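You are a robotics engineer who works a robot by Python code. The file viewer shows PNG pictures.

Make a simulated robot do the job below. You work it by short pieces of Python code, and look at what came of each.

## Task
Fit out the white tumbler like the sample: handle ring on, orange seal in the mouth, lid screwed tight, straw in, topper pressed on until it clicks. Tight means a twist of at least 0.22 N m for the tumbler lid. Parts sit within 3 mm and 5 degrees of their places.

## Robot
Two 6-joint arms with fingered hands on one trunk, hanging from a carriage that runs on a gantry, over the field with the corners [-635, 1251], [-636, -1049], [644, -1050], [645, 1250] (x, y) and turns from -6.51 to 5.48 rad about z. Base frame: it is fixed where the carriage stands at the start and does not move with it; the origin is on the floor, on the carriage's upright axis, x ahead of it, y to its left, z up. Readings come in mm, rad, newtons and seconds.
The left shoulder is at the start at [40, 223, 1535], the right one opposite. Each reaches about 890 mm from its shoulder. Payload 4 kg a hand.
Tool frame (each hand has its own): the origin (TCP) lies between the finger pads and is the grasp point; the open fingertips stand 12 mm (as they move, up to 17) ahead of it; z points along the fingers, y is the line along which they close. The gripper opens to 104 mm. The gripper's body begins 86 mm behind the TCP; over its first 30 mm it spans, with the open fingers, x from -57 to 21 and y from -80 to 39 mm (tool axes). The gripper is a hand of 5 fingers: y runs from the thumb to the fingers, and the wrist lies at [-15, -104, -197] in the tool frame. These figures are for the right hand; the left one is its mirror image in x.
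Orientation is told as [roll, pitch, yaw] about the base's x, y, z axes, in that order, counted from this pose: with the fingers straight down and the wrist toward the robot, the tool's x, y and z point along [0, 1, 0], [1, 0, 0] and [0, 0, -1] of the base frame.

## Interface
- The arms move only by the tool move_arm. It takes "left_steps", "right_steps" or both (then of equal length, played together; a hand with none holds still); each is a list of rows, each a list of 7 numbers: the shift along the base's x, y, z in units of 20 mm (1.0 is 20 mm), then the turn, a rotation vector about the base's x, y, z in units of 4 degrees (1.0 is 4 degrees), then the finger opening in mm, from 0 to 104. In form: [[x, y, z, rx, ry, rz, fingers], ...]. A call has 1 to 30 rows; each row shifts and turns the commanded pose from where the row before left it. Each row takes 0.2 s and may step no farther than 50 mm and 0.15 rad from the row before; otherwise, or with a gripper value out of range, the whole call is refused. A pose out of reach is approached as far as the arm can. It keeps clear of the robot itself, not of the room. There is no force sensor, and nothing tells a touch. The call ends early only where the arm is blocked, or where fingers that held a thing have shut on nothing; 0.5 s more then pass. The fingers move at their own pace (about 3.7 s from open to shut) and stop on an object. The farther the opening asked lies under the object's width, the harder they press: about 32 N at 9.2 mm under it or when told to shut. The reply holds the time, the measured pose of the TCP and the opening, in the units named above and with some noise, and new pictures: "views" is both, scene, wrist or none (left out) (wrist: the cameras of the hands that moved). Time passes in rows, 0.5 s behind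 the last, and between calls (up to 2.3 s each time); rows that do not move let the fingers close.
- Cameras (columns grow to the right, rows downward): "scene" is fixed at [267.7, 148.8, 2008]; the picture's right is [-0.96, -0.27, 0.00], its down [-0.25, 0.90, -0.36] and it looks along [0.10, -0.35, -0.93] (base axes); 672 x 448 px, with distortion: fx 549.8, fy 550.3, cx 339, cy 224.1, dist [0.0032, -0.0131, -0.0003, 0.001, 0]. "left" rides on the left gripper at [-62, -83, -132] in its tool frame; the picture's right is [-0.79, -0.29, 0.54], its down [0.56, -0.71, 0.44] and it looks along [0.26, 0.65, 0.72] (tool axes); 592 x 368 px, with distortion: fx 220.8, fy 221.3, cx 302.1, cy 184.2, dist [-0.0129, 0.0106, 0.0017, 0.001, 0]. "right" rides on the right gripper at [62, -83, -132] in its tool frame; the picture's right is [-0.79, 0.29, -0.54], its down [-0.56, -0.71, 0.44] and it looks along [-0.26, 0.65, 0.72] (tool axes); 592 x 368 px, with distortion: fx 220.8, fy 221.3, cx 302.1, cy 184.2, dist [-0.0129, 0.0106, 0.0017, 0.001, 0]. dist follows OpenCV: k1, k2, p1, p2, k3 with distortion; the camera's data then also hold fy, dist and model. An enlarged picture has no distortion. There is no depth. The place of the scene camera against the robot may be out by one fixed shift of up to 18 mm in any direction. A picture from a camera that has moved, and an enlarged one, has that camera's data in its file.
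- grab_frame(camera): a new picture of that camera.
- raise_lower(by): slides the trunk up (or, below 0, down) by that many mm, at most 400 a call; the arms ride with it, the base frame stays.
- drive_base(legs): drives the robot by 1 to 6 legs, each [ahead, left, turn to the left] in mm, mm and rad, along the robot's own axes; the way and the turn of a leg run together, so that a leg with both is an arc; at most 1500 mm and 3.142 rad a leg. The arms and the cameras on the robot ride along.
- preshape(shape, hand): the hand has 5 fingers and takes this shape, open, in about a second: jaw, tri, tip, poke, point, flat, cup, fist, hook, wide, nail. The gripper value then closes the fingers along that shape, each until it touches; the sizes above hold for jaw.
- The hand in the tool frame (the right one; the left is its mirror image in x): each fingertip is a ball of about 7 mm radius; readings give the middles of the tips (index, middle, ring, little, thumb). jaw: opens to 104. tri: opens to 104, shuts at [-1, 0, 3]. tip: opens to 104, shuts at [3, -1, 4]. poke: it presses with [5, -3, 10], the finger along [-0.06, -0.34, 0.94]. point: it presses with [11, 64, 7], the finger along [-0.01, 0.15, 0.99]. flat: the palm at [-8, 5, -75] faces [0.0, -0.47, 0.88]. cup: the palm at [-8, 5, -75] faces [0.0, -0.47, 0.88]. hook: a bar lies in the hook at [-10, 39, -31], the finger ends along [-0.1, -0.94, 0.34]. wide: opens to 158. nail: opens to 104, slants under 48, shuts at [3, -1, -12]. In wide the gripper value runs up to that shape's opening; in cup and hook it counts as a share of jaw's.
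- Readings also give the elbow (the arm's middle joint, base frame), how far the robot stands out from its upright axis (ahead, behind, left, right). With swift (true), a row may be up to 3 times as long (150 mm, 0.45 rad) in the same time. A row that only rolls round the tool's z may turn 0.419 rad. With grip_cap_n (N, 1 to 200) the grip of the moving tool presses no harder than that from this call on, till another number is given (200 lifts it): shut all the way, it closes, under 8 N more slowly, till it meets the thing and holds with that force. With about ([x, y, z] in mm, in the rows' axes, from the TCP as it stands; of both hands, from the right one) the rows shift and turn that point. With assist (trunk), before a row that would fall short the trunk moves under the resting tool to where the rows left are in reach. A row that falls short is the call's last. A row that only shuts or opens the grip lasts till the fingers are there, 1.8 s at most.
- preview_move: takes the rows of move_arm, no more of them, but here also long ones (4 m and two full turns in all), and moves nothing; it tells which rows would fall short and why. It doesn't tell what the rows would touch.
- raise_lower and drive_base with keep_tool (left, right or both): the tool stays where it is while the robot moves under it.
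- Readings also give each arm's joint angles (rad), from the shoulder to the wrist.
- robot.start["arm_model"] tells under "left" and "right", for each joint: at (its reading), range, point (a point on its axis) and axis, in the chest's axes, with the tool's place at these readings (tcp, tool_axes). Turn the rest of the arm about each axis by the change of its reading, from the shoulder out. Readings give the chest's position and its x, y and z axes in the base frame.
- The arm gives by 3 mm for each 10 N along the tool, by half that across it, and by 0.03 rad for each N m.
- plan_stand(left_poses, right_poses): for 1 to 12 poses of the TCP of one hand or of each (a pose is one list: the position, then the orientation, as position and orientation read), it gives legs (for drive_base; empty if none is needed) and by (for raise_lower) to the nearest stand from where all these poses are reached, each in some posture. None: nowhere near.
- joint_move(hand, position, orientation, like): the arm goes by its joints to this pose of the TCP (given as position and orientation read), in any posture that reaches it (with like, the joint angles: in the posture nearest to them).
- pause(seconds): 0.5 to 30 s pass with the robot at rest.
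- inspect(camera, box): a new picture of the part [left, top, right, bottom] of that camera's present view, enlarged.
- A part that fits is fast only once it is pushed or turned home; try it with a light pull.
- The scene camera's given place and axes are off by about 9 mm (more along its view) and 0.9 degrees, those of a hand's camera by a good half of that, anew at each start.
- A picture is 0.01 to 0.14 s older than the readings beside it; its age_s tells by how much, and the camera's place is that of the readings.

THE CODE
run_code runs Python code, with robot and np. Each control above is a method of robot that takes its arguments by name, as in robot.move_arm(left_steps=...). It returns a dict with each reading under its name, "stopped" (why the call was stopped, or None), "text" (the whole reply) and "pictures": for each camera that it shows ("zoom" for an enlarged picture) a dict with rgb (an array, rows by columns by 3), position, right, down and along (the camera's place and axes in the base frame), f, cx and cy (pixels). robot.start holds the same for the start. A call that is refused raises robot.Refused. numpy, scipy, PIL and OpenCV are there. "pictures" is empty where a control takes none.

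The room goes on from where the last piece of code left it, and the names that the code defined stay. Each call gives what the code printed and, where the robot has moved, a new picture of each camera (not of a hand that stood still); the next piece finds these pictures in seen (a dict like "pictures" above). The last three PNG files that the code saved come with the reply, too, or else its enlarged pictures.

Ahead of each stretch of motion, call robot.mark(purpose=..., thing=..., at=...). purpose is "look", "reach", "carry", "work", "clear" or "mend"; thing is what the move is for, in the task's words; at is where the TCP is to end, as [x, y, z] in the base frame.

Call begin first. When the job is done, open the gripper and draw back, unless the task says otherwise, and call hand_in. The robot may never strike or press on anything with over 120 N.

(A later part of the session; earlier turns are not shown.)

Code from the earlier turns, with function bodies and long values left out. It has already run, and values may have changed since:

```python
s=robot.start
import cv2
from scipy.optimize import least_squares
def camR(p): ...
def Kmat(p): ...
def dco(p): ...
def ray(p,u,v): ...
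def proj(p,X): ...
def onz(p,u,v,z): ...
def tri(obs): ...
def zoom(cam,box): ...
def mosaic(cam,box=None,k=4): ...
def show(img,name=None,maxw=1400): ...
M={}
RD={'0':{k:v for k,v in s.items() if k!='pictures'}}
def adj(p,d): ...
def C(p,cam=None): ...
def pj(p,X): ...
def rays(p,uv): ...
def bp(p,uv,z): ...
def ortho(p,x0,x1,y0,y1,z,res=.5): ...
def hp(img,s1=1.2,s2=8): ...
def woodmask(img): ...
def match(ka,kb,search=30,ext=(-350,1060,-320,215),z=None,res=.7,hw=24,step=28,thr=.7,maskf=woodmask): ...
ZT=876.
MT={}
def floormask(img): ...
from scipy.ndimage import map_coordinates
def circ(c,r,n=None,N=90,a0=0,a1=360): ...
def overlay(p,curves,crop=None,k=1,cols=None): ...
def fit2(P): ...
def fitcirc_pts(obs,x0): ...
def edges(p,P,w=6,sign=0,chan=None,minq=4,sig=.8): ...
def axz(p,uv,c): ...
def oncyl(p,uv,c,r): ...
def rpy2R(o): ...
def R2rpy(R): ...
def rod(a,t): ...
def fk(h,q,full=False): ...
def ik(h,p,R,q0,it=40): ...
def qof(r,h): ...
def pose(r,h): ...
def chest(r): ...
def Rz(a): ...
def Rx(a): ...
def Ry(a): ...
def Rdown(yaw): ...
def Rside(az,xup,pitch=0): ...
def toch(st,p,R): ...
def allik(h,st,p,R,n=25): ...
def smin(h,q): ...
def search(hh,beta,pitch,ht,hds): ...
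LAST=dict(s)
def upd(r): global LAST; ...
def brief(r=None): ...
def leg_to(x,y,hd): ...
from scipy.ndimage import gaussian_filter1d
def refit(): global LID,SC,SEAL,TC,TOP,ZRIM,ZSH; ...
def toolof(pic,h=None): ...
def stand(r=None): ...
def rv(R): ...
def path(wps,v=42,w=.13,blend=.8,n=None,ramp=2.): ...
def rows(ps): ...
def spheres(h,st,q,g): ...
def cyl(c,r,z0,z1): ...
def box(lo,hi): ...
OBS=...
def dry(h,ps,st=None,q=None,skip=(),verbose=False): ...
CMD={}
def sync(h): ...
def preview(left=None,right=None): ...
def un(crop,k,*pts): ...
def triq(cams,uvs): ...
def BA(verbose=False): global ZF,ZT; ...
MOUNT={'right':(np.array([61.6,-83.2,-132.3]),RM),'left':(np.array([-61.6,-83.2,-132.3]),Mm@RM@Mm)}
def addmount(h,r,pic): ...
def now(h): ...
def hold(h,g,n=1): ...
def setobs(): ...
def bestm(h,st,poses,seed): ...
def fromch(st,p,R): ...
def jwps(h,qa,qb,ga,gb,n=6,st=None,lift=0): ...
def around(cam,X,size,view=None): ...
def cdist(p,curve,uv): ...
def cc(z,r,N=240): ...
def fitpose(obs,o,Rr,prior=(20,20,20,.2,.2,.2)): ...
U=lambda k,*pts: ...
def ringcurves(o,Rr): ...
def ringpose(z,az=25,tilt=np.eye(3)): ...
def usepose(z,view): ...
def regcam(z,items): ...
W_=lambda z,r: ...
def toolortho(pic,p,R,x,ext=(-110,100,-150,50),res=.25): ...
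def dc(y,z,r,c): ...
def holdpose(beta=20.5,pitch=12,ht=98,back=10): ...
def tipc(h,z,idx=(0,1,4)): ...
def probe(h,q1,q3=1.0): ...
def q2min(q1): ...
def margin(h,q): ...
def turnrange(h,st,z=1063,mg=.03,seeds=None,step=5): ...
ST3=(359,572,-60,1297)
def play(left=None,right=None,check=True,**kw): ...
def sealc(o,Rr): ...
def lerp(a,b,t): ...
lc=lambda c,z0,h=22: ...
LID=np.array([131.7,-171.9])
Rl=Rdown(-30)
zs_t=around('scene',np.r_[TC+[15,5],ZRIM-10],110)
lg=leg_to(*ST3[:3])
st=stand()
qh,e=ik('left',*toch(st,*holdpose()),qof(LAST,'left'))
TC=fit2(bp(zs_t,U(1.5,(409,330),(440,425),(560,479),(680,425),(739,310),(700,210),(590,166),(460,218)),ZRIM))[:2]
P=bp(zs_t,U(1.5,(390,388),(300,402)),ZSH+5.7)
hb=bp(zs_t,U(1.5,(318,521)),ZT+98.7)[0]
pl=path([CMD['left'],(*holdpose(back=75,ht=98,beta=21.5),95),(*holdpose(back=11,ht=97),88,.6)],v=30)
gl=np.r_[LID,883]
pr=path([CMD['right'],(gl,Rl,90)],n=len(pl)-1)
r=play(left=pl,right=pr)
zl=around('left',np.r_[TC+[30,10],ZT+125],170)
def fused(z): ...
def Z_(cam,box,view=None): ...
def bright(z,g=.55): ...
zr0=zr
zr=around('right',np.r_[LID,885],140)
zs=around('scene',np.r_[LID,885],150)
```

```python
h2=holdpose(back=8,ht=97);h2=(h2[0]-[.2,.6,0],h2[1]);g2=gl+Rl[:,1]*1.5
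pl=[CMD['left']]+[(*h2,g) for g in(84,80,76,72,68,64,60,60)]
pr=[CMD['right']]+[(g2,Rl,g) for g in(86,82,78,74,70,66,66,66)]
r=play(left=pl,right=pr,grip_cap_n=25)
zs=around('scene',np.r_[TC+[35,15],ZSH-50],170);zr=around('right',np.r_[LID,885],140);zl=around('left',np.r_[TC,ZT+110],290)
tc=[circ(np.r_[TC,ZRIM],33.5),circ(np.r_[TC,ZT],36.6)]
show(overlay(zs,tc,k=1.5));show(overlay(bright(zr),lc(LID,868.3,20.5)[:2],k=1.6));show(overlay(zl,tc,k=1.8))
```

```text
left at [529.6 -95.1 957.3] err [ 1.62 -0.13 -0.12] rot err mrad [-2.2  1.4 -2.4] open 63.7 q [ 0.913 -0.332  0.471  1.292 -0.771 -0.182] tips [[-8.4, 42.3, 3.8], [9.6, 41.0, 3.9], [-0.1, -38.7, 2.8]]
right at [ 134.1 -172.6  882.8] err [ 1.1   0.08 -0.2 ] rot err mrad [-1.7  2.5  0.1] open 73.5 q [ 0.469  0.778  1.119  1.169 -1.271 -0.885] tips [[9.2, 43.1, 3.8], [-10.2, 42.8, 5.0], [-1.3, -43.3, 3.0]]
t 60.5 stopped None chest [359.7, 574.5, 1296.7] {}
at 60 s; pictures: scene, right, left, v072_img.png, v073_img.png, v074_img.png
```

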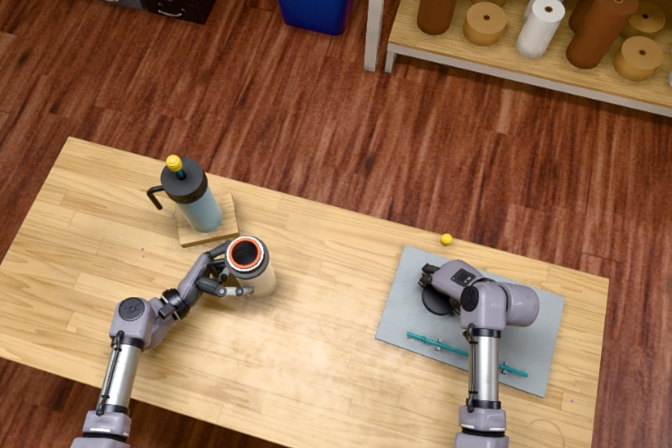

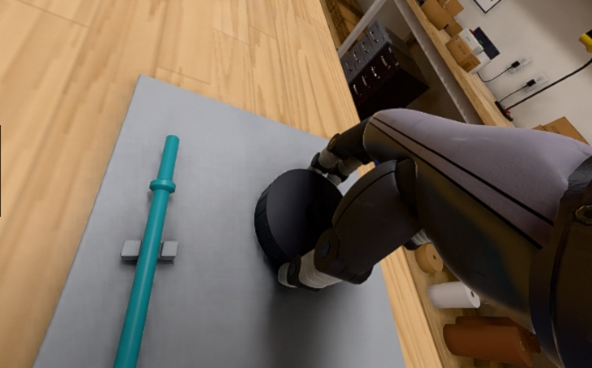

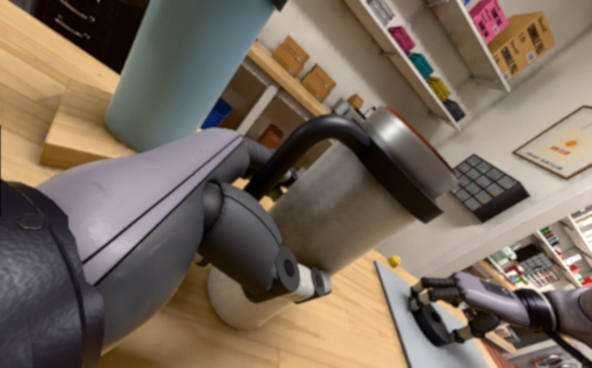

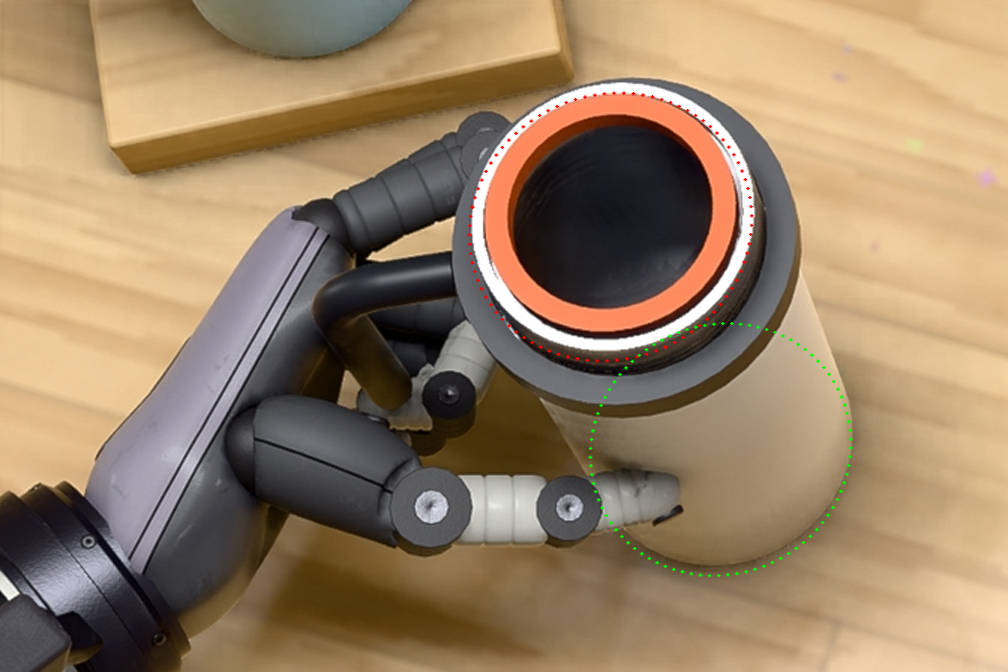

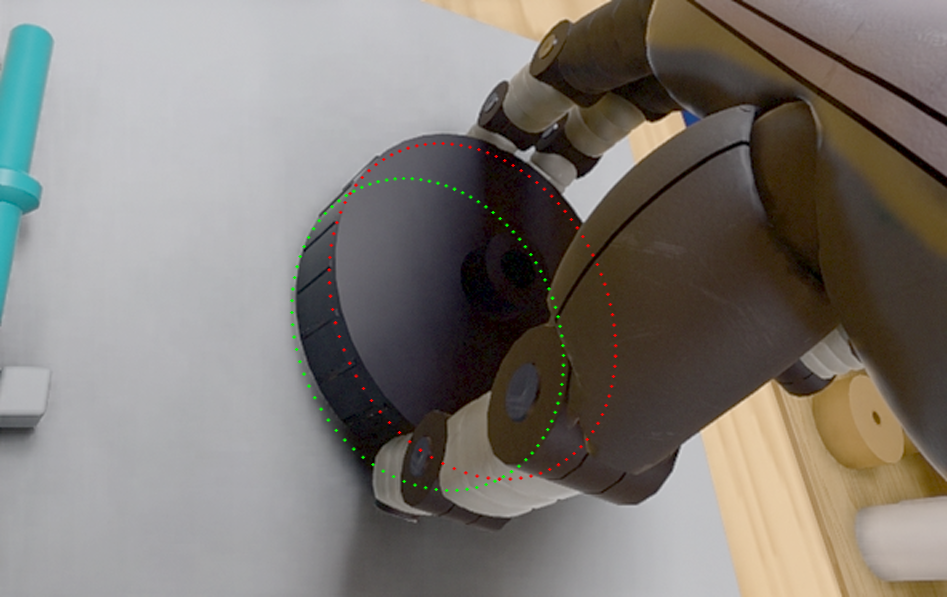

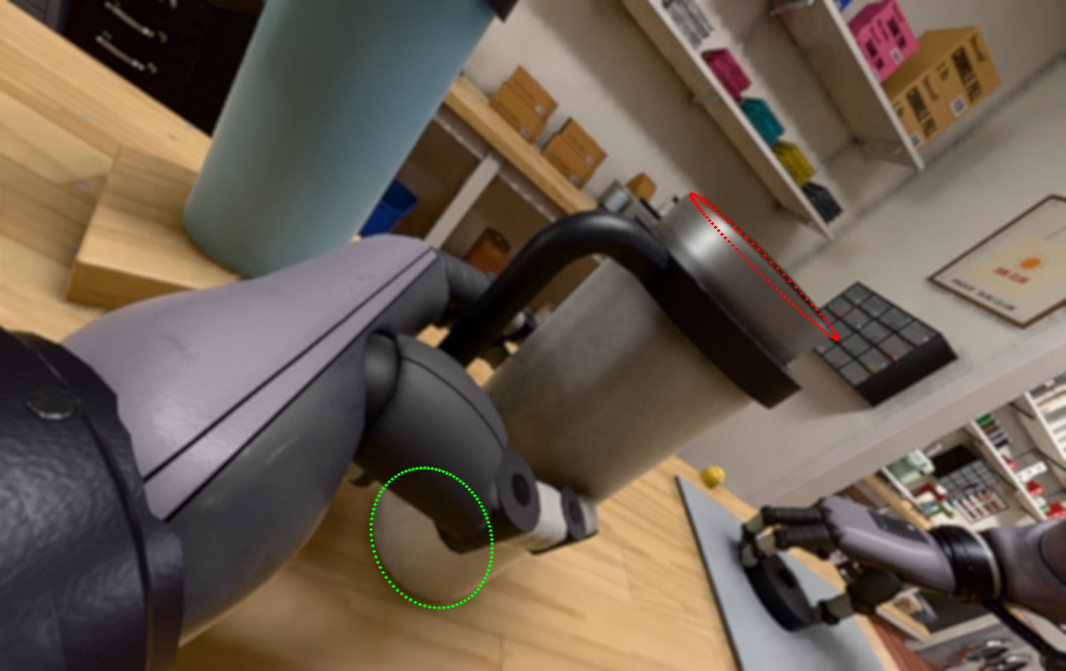

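```python
def autocirc(z,c,zc,r_,sign,w=8,chan=None,a0=0,a1=360,minq=4):
    c=np.array(c,float)
    for ww in(w,3):
        uv=edges(z,circ(np.r_[c,zc],r_,N=120,a0=a0,a1=a1),ww,sign,chan,minq);P=bp(z,uv,zc)[:,:2]
        s_=least_squares(lambda x:np.r_[np.linalg.norm(P-x[:2],axis=1)-x[2],(x[2]-r_)*.3],np.r_[c,r_],loss='cauchy',f_scale=.15);c=s_.x[:2]
    print('circle',s_.x,len(P),np.median(abs(s_.fun)).round(2));return c
zs=around('scene',np.r_[TC,ZRIM],110);TC=autocirc(zs,TC+[0,-2.4],ZRIM,33.5,-1,5)
zs=around('scene',np.r_[TC,ZT],130);TB=autocirc(zs,TC,ZT,36.5,0,4,a0=60,a1=215,minq=2)
OBS['tumbler']=cyl(TC,43,0,ZRIM+1.5);OBS.pop('lid')
p,R=now('right');Lo=np.array([-1.,.5,p[2]-868.3]);LR=Rl.T
robot.mark(purpose='carry',thing='lid',at=[float(TC[0]),float(TC[1]),1066.])
hd=stand()[2];Ra=Rdown(hd+88);tgt=np.r_[TC,ZRIM+8]-Ra@Lo;pc=CMD['right'][0]
pr=path([CMD['right'],(pc+[0,0,45],Rl,66,.6),(np.r_[TC+[-150,-15],1105],Rdown(hd+62),66),(tgt+[-12,0,12],Rdown(hd+82),66),(tgt,Ra,66,.45)],v=42,blend=.6)
dry('right',pr)
print(min(np.hypot(max(np.linalg.norm((a+b@Lo)[:2]-TC)-82,0),max((a+b@Lo)[2]-ZRIM-1.3,0)) for a,b,c in pr))
r=play(right=pr)
def lidc(o,Rr): n=Rr[:,2];return [circ(o+20.5*n,40,n),circ(o,40,n),circ(o+30*n,9.1,n)]
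p,R=now('right');tc2=[circ(np.r_[TC,ZRIM],33.5)]
zl=around('left',np.r_[TC,ZRIM+3],125);zr=around('right',np.r_[TC,ZRIM+3],135);zs=around('scene',np.r_[TC,ZRIM+3],130)
show(overlay(bright(zl,.75),lidc(p+R@Lo,R@LR)+tc2,k=2));show(overlay(bright(zr,.7),lidc(p+R@Lo,R@LR)+tc2,k=2));show(overlay(bright(zs,.75),lidc(p+R@Lo,R@LR)+tc2,k=1.6))
```

```text
circle [520.872 -99.74   33.555] 120 0.04
circle [ 521.845 -100.532   37.133] 118 0.02
right 17 rows; ik err 0.0065 margin 0.00 dq 0.14 q [ 1.2   0.05  0.86  0.73 -1.95 -1.27] {'table': (11.6, 'middle', 0), 'mat': (3.6, 'middle', 0), 'topper': (48.8, 'little', 0), 'straw': (57.6, 'thumb', 0), 'tumbler': (10.0, 'index', 17)}
6.699999999999773
right at [ 520.1  -99.7 1082. ] err [ 0.16 -0.58 -0.76] rot err mrad [ 2.3 -2.9  1.2] open 73.6 q [ 1.197  0.054  0.852  0.731 -1.95  -1.271] tips [[10.3, 44.2, 3.6], [-10.2, 42.8, 5.0], [0.1, -43.5, 4.2]]
t 64.3 stopped None chest [359.6, 574.6, 1296.7] {}
at 64 s; pictures: scene, right, v075_img.png, v076_img.png, v077_img.png
```

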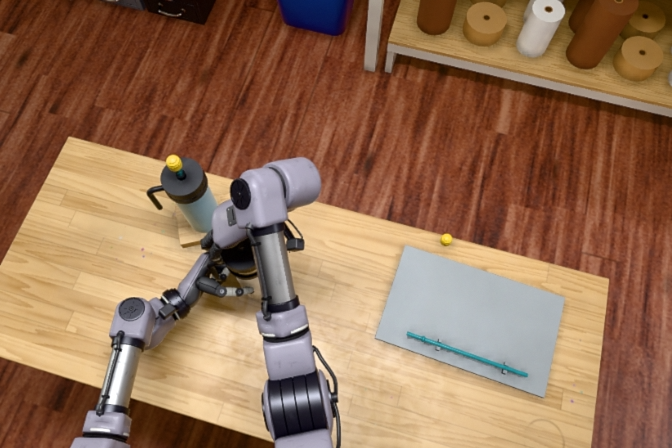

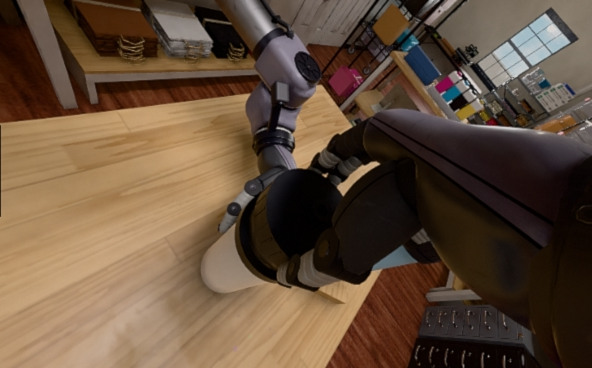

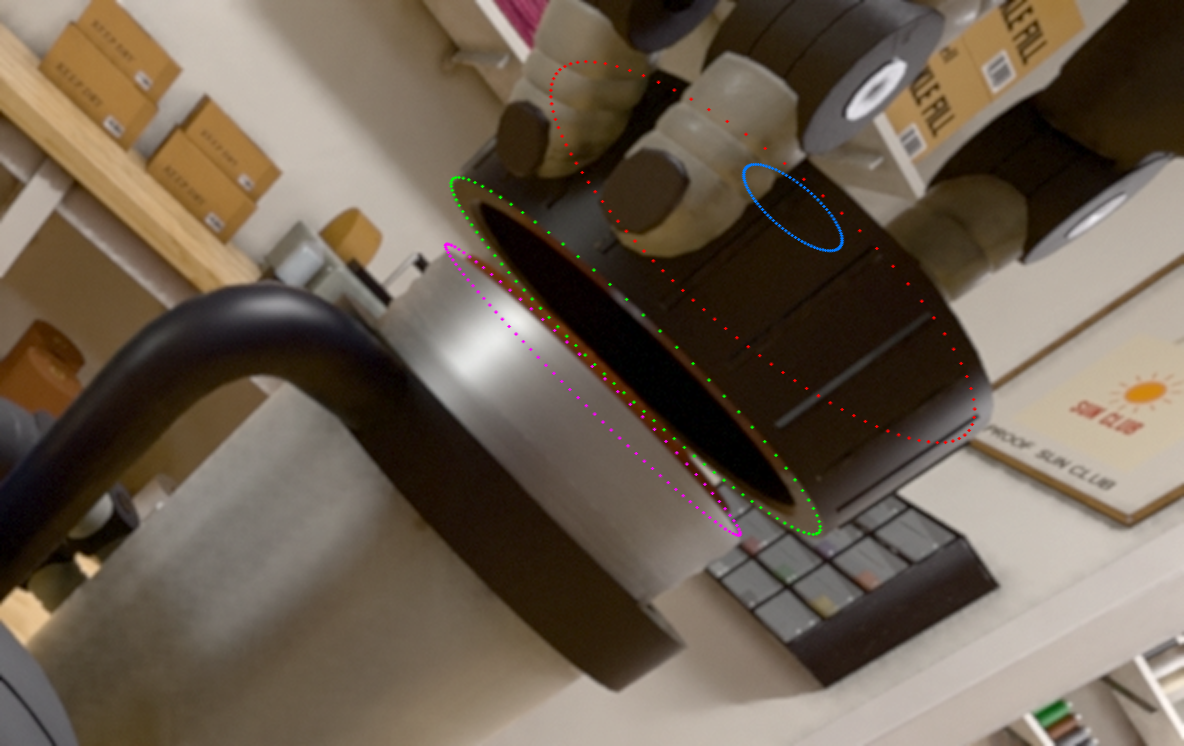

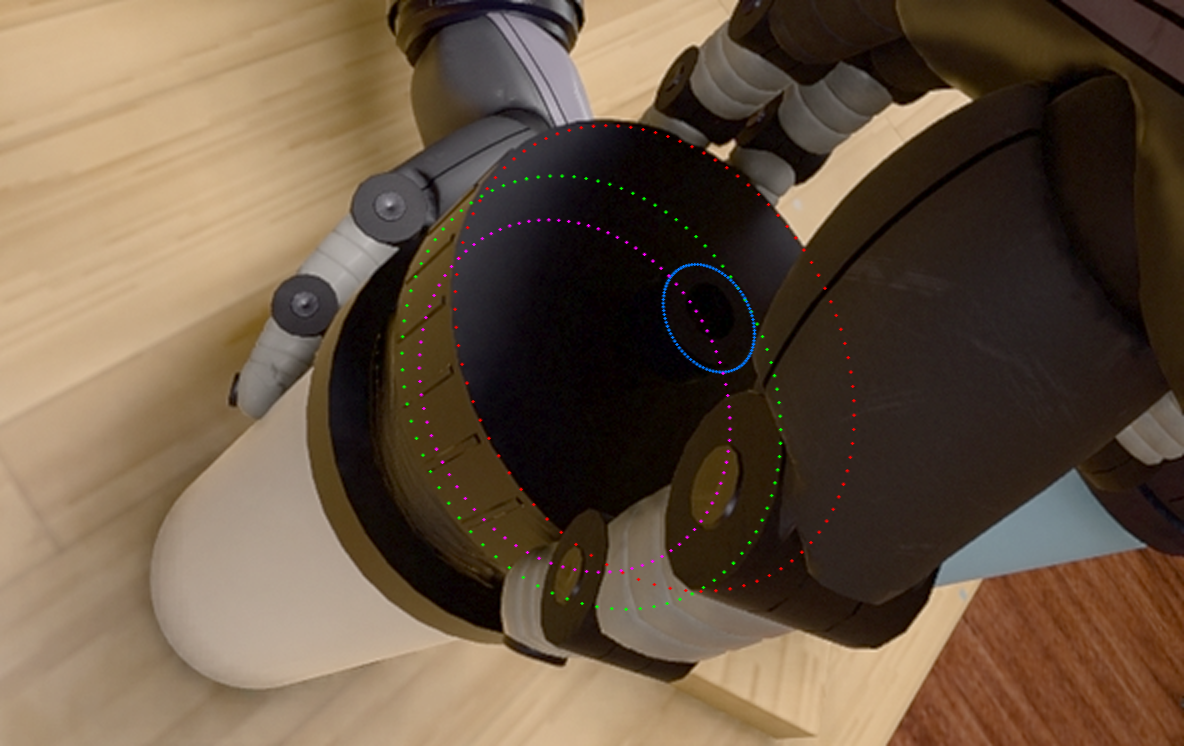

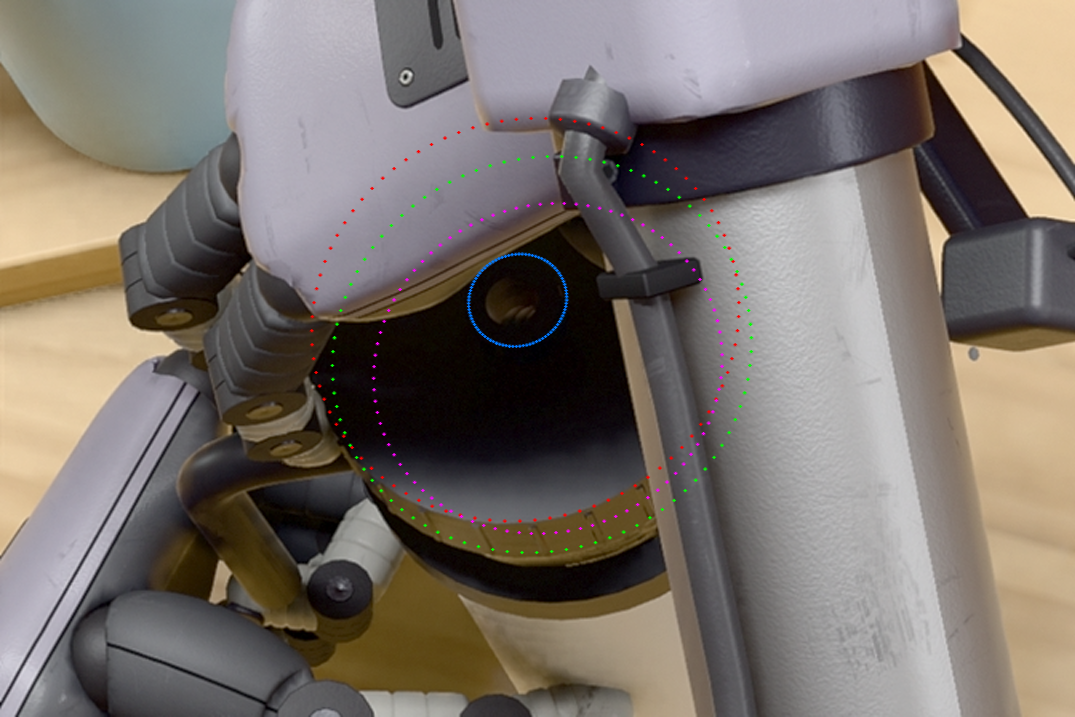

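```python
W_=lambda z,r:cc(z,r)+np.r_[TC,0]
zl2=regcam(zl,[(W_(ZRIM,33.5),U(2,(446,247),(520,303),(600,383),(680,467),(735,530)))])
for H_ in(20.5,21.5,22.5):
  obs=[(zl2,cc(0,40),U(2,(454,183),(540,224),(620,289),(700,367),(770,444),(826,524),(800,528))),
     (zl2,cc(H_,40),U(2,(830,185),(900,258),(955,322),(993,400),(985,428))),
     (zr,cc(H_,40),U(2,(610,120),(700,146),(790,226),(500,163),(453,290),(470,400),(540,508))),
     (zs,cc(H_,40),U(1.6,(400,490),(450,514),(520,523),(580,511),(635,484))),(zs,cc(0,40),U(1.6,(440,540),(530,559),(600,552),(650,531))),
     (zs,cc(30,4.75),U(1.6,(485,300),(510,275),(536,299),(510,324)))]
  o2,Rr2=fitpose(obs,p+R@Lo,R@LR,prior=(3,3,3,.04,.04,.04));print(H_,o2-np.r_[TC,ZRIM],Rr2[:,2])
  if H_==21.5: keep=(o2,Rr2)
o2,Rr2=keep;print('in tool',R.T@(o2-p))
show(overlay(bright(zl2,.75),lidc(o2,Rr2)+tc2+[circ(o2,35,Rr2[:,2])],k=2));show(overlay(bright(zs,.75),lidc(o2,Rr2),k=1.6))
```

```text
reg [ 0.02 -0.02  0.12  0.41 -0.51 -0.1 ] median 0.19
fit median 0.37 max 1.68 n 32
20.5 [-0.053  0.797  7.886] [ 0.005 -0.02   1.   ]
fit median 0.35 max 1.48 n 32
21.5 [-0.199  0.548  7.462] [-0.003 -0.015  1.   ]
fit median 0.52 max 1.97 n 32
22.5 [0.053 0.725 6.667] [-0.013 -0.026  1.   ]
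in tool [ 0.158  0.657 14.285]
at 64 s; pictures: v078_img.png, v079_img.png
```

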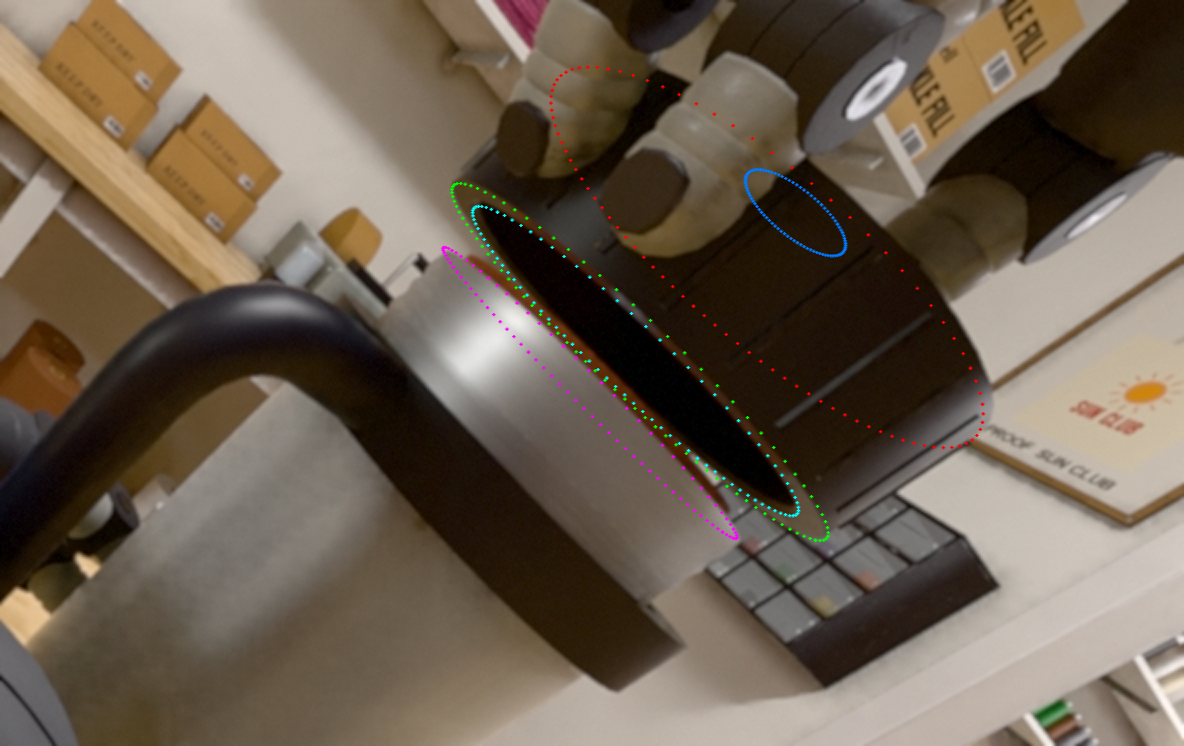

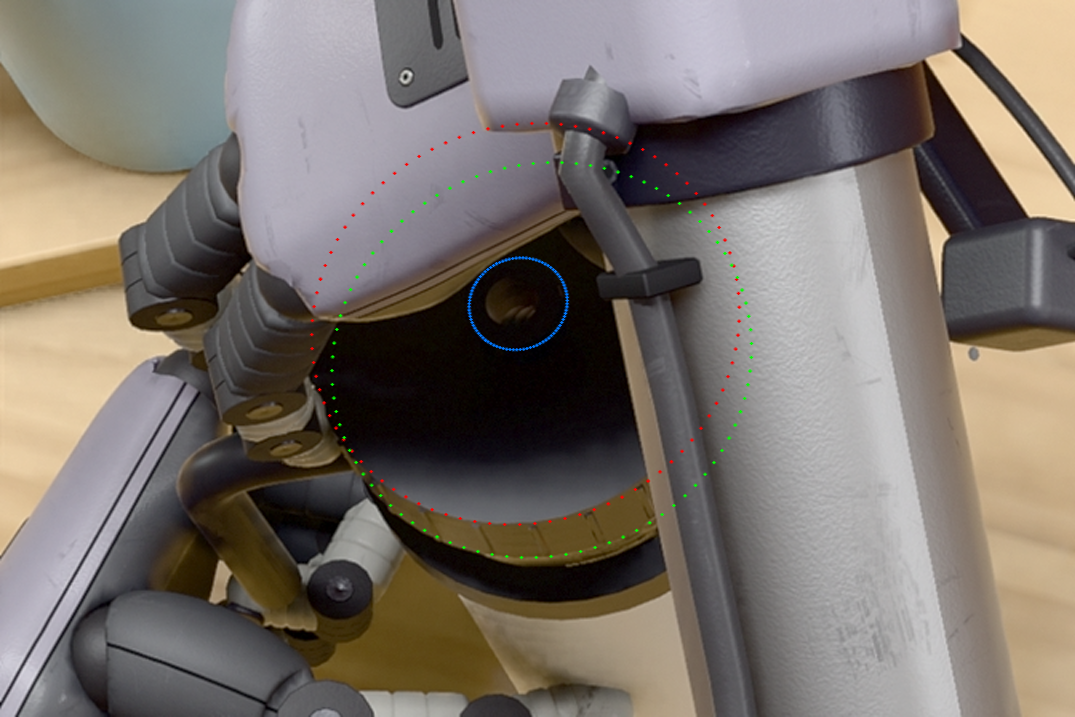

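```python
for H_ in(20.5,21,21.5):
  obs=[(zl2,cc(0,40),U(2,(454,183),(540,224),(620,289),(700,367),(770,444),(826,524))),
     (zl2,cc(0,34.7),U(2,(482,204),(560,250),(680,361),(760,450),(794,503))),
     (zl2,cc(H_,40),U(2,(830,185),(900,258),(955,322),(993,400),(985,428))),
     (zs,cc(H_,40),U(1.6,(400,490),(450,514),(520,523),(580,511),(635,484))),(zs,cc(0,40),U(1.6,(440,540),(530,559),(600,552),(650,531))),
     (zs,cc(30,4.75),U(1.6,(485,300),(510,275),(536,299),(510,324)))]
  o2,Rr2=fitpose(obs,p+R@Lo,R@LR,prior=(3,3,3,.04,.04,.04));print(H_,o2-np.r_[TC,ZRIM],Rr2[:,2])
  if H_==21: keep=(o2,Rr2);print([cdist(a,o2+c@Rr2.T,u).round(1) for a,c,u in obs])
o2,Rr2=keep;print('in tool',R.T@(o2-p))
def lidc(o,Rr): n=Rr[:,2];return [circ(o+21*n,40,n),circ(o,40,n),circ(o+30*n,9.1,n)]
show(overlay(bright(zl2,.75),lidc(o2,Rr2)+tc2+[circ(o2,34.7,Rr2[:,2])],k=2));show(overlay(bright(zs,.75),lidc(o2,Rr2),k=1.6))
zb=around('scene',np.r_[TC,ZT+40],160);show(overlay(zb,[circ(np.r_[TB,ZT],37.13)],k=1.3))
```

```text
fit median 0.47 max 2.05 n 29
20.5 [0.525 0.821 7.962] [ 0.006 -0.011  1.   ]
fit median 0.3 max 1.99 n 29
21 [0.487 0.695 7.903] [ 0.002 -0.006  1.   ]
[array([-0.4,  0.1,  0.2, -0. , -0.2, -0.1]), array([-0.2,  0.1, -0.4, -0.5, -0.4]), array([ 0.3, -0.3,  0.3,  0.8,  0.3]), array([1. , 0.5, 0.1, 0.1, 0.1]), array([-0.1, -0.5, -1.5, -2. ]), array([-0.4, -0.9,  0.4,  0.6])]
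fit median 0.26 max 1.85 n 29
21.5 [0.265 0.559 7.761] [-0.001 -0.006  1.   ]
in tool [-0.033  1.332 13.846]
at 64 s; pictures: v080_img.png, v081_img.png, v082_img.png
```

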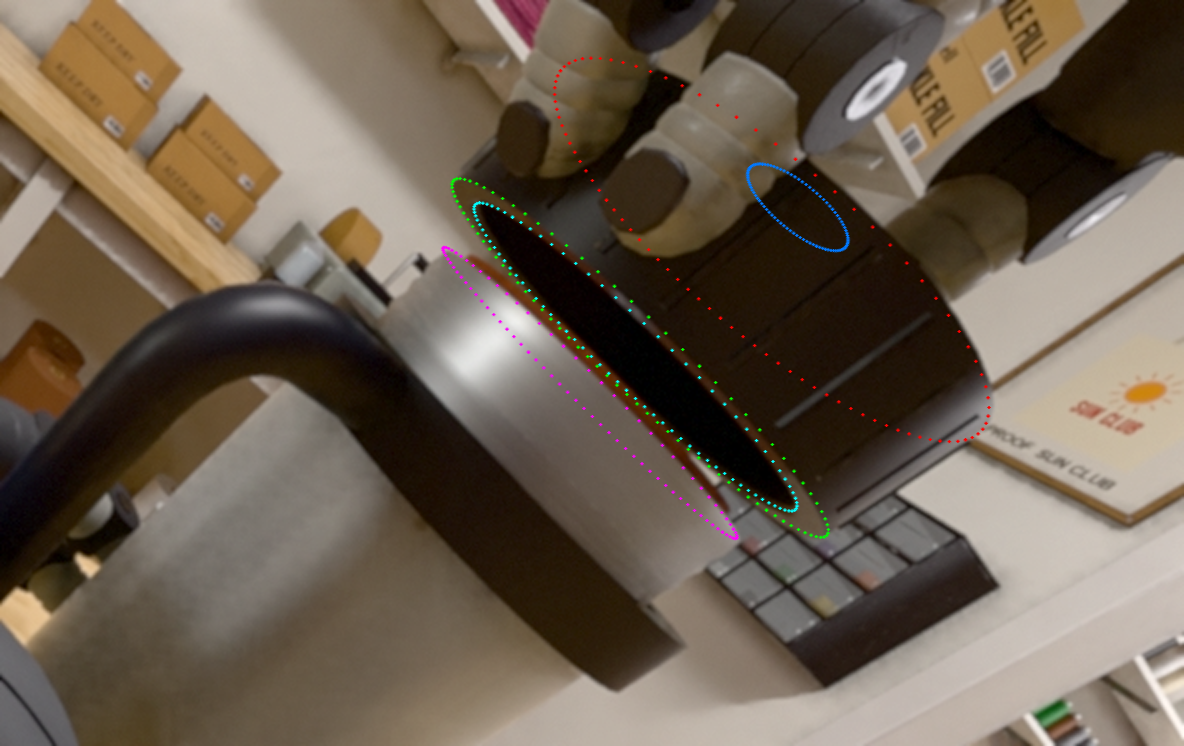

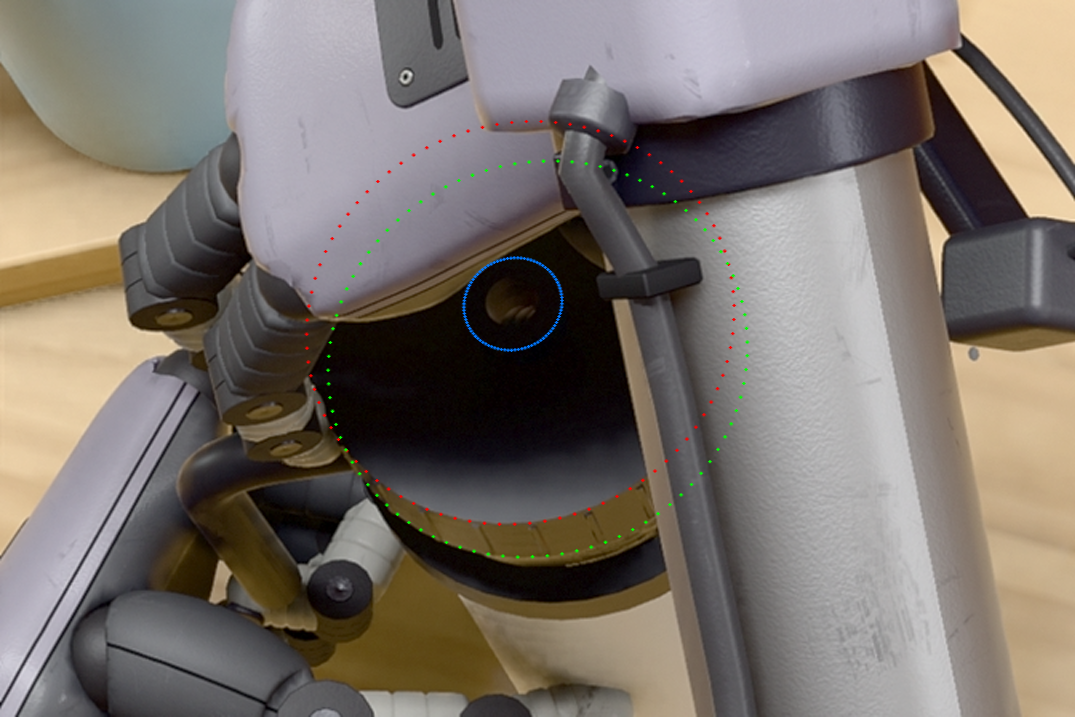

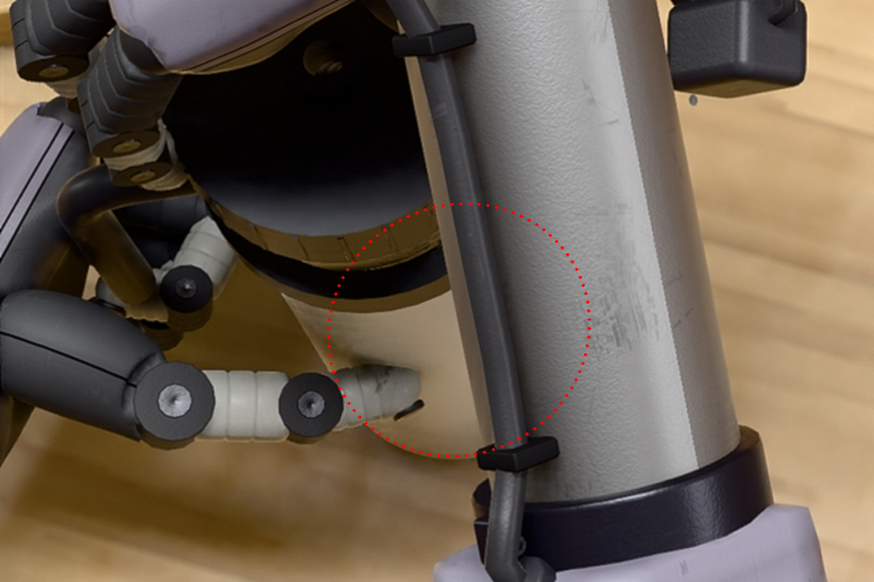

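```python
pc,Rc,_=CMD['right'];Lo=np.array([-.3,1.5,13.8]);lid_now=np.r_[TC+[.85,.55],ZRIM+8.0];bias=lid_now-(pc+Rc@Lo);print(bias)
def lidpose(yaw,zb,g=66): R=Rdown(hd+yaw);return (np.r_[TC,zb]-bias-R@Lo,R,g)
pr=[CMD['right'],lidpose(91,ZRIM+5.5),lidpose(94,ZRIM+2.5),lidpose(96,ZRIM-.5),lidpose(97,ZRIM-3.5),lidpose(97,ZRIM-6),lidpose(97,ZRIM-8)]
dry('right',pr);r=play(right=pr)
def side(z,c,az=None,ext=(-60,60,-25,50),res=.1,z0=None):
    """picture rectified on the upright plane through c that faces the camera"""
    v=z['position'][:2]-c;v/=np.linalg.norm(v);t=np.array([-v[1],v[0]]);z0=ZRIM if z0 is None else z0
    X,Zz=np.meshgrid(np.arange(ext[0],ext[1],res),np.arange(ext[3],ext[2],-res))
    uv=pj(z,np.c_[c+X.ravel()[:,None]*t,z0+Zz.ravel()]).astype(np.float32).reshape(*X.shape,2)
    return cv2.remap(np.asarray(z['rgb']),uv[...,0],uv[...,1],cv2.INTER_LINEAR)
def lidlook():
    global zl,zr
    p,R=now('right');o=p+R@Lo;print('lid bottom by hand',o-np.r_[TC,ZRIM]);pl_,Rl_=now('left');print('left err',(pl_-CMD['left'][0]).round(1),(rv(Rl_@CMD['left'][1].T)*1e3).round(1),LAST['left_opening'])
    zl=around('left',np.r_[TC,ZRIM-5],125);zr=around('right',np.r_[TC,ZRIM],150)
    show(overlay(bright(zl,.7),lidc(o,np.eye(3))[:2]+[circ(np.r_[TC,ZSH],36.8)],k=2));show(overlay(bright(zr,.7),lidc(o,np.eye(3)),k=1.6))
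lidlook()
```

```text
[ 0.292 -0.536 -0.703]
right 6 rows; ik err 0.0001 margin 0.05 dq 0.08 q [ 1.3   0.04  0.6   0.7  -1.92 -1.5 ] {'tumbler': (-6.0, 'index', 6)}
right at [ 519.8  -99.4 1066.7] err [ 0.59  0.42 -0.03] rot err mrad [-0.1  4.5  4. ] open 73.6 q [ 1.297  0.042  0.592  0.693 -1.923 -1.499] tips [[9.5, 43.9, 4.2], [-10.2, 42.8, 5.0], [0.0, -43.0, 3.2]]
t 65.8 stopped None chest [359.5, 574.5, 1296.7] {}
lid bottom by hand [ 0.236  0.96  -7.335]
left err [ 1.2 -0.5 -0.1] [-3.2  0.7 -2.5] 65.5
at 66 s; pictures: scene, right, v083_img.png, v084_img.png
```

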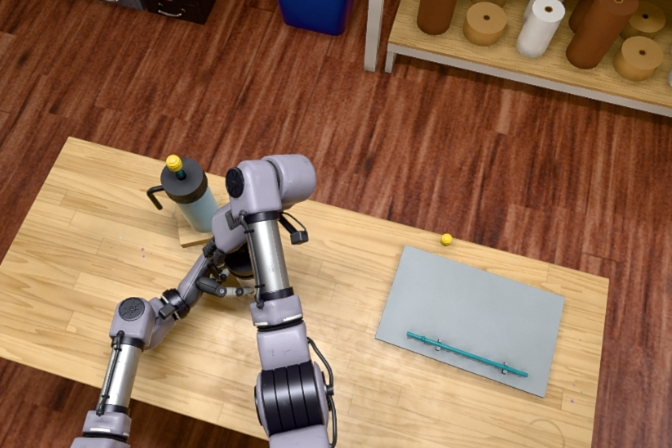

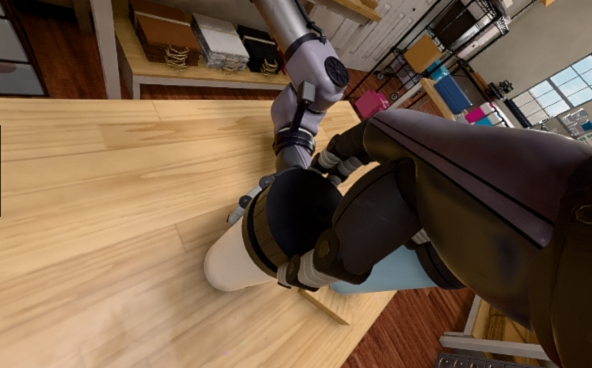

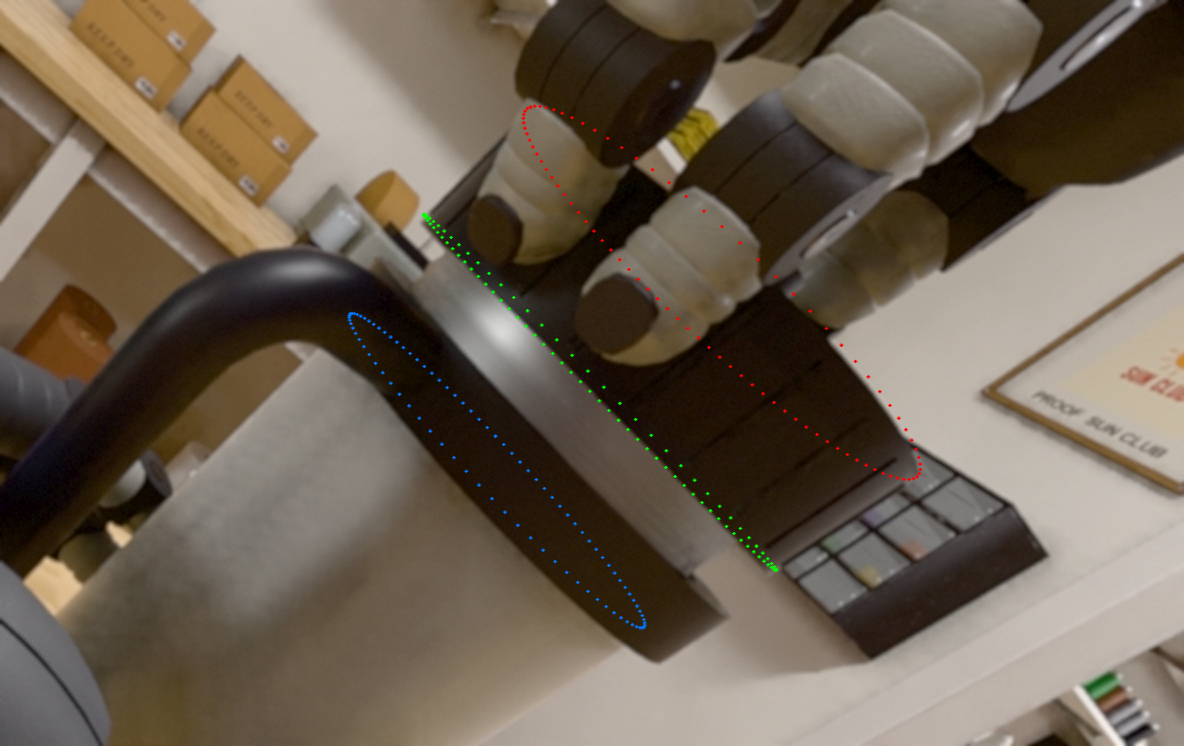

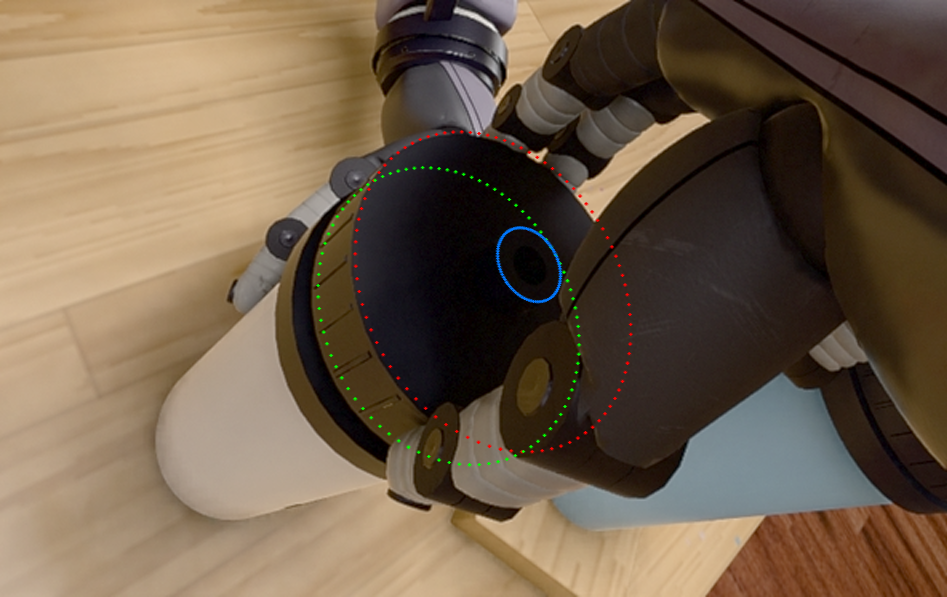

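```python
def gap(z=None):
    z=z or zl;azc=np.degrees(np.arctan2(*(z['position'][:2]-TC)[::-1]));g=np.asarray(z['rgb']).astype(float).mean(2);zz=np.arange(2,-36,-.1)
    out=[]
    for da in(-5,20,45):
        pr_=np.array([map_coordinates(g,pj(z,circ(np.r_[TC,ZRIM+v],40.7,N=12,a0=azc+da-4,a1=azc+da+4)).T[::-1],order=1).mean() for v in zz]);d=np.gradient(gaussian_filter1d(pr_,1.5))
        a=d[:165].argmax();b=120+d[120:220].argmin();c=240+d[240:].argmax();out.append(np.round([zz[a]-zz[c],zz[b]-zz[c],zz[c]],1).tolist())
    print('lid bottom, ring top over ring bottom; ring bottom',out)
gap()
r=play(right=[CMD['right'],lidpose(97,ZRIM-10),lidpose(97,ZRIM-12)]);lidlook();gap()
```

```text
lid bottom, ring top over ring bottom; ring bottom [[20.1, 12.3, -28.8], [20.2, 12.4, -28.9], [20.3, 13.6, -29.0]]
right at [ 519.4 -100.2 1066.9] err [ 0.21 -0.36  4.1 ] rot err mrad [-1.3  1.2  4.6] open 73.6 q [ 1.295  0.042  0.595  0.695 -1.922 -1.501] tips [[9.5, 43.9, 4.2], [-10.2, 42.8, 5.0], [0.0, -43.0, 3.2]]
t 66.5 stopped None chest [359.6, 574.2, 1296.8] {}
lid bottom by hand [-0.102  0.162 -7.197]
left err [ 1.2 -0.9 -0.1] [-3.   0.7 -2.1] 65.6
lid bottom, ring top over ring bottom; ring bottom [[20.0, 12.3, -28.7], [20.0, 12.3, -28.7], [20.2, 13.5, -28.9]]
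at 66 s; pictures: scene, v085_img.png, v086_img.png
```

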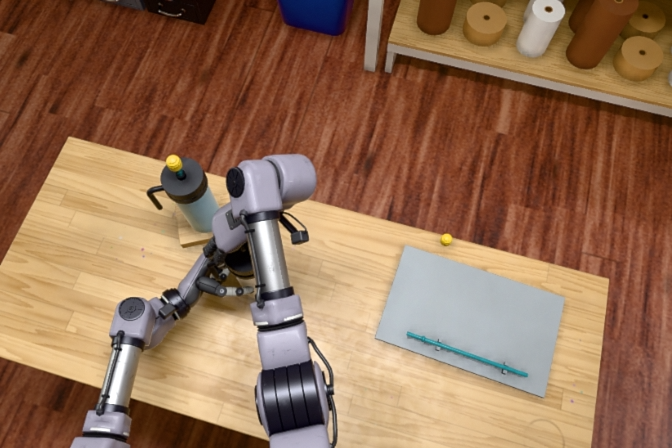

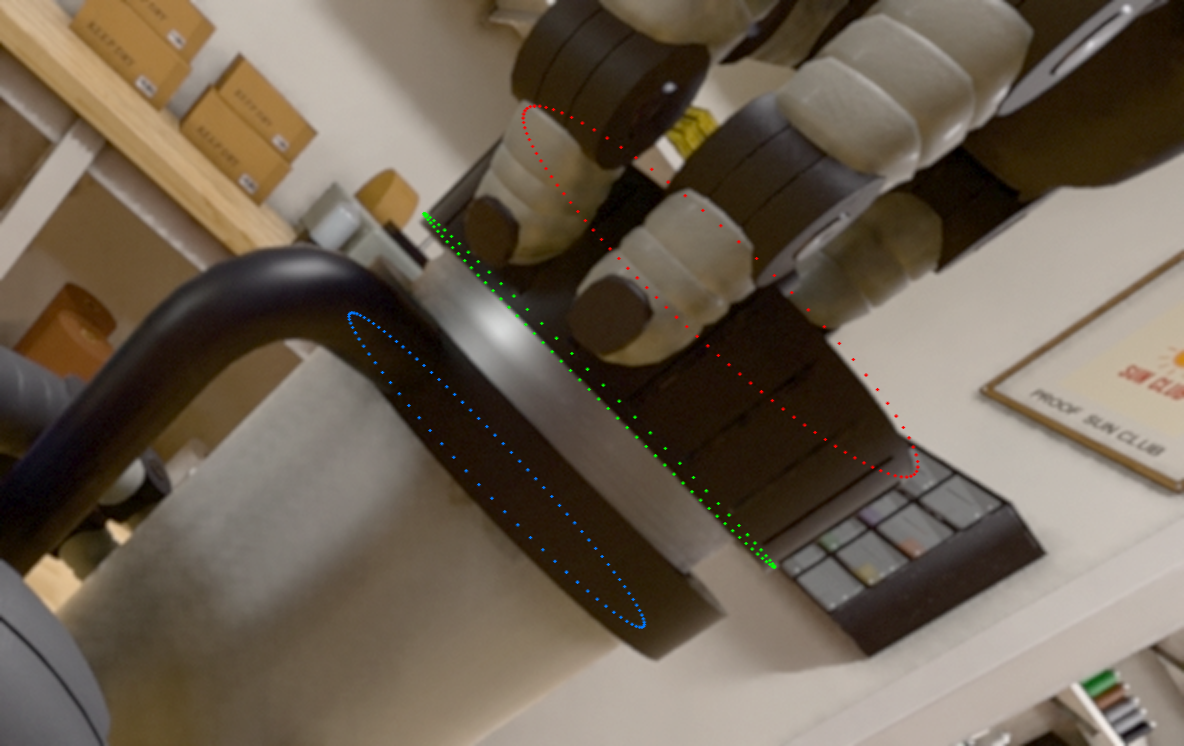

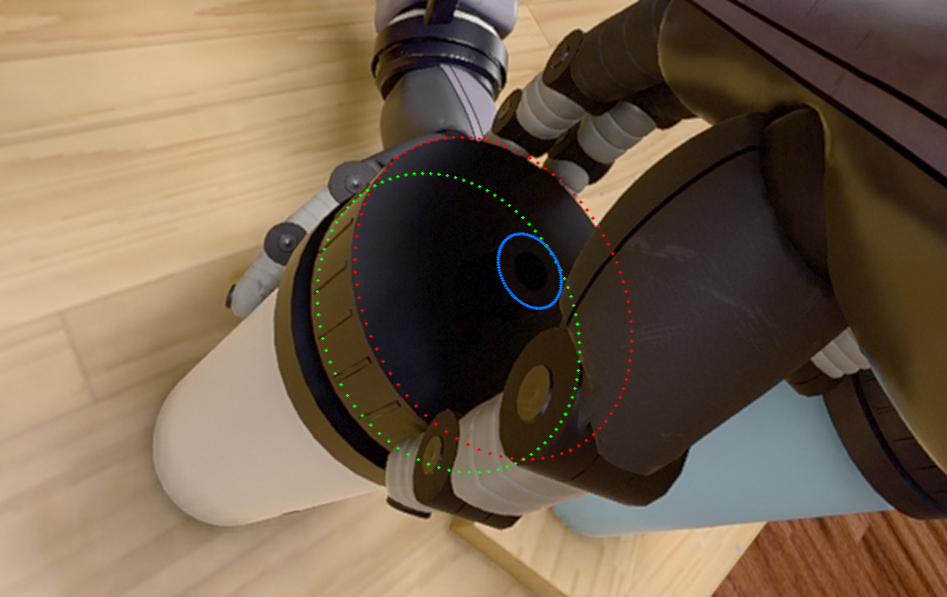

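```python
robot.mark(purpose='work',thing='lid',at=[float(TC[0]),float(TC[1]),1062.])
def ease(n,ramp=2.):
    t=np.linspace(0,n,n*20+1);sp=np.minimum(1,np.minimum(t,n-t)/ramp+.05);c=np.r_[0,np.cumsum((sp[1:]+sp[:-1])/2)];return (c/c[-1])[::20][1:]
pr=[CMD['right']]+[lidpose(97-194*t,ZRIM-11-1.7*t) for t in ease(25)]
dry('right',pr);r=play(right=pr);lidlook();gap()
zs=around('scene',np.r_[TC+[15,5],ZRIM-30],200);show(overlay(bright(zs,.75),[circ(np.r_[TB,ZT],37.13)],k=1.4))
```

```text
right 25 rows; ik err 0.0001 margin 0.08 dq 0.17 q [ 1.19 -0.3   0.52 -0.75 -1.93  1.79] {'tumbler': (-7.0, 'index', 0)}
right at [ 522.  -100.  1064.4] err [-0.05 -1.07  2.28] rot err mrad [-5.5  2.2  7.9] open 73.5 q [ 1.19  -0.3    0.531 -0.757 -1.925  1.775] tips [[10.1, 44.2, 3.5], [-10.1, 44.3, 4.5], [0.0, -43.0, 3.2]]
t 71.9 stopped None chest [359.6, 574.3, 1296.7] {}
lid bottom by hand [-0.369 -0.619 -9.713]
left err [ 1.9 -0.3 -0.4] [-1.5  1.7 -1.8] 65.7
lid bottom, ring top over ring bottom; ring bottom [[18.0, 12.3, -29.1], [18.0, 12.3, -29.0], [18.1, 13.5, -29.0]]
at 72 s; pictures: scene, right, v087_img.png, v088_img.png, v089_img.png
```

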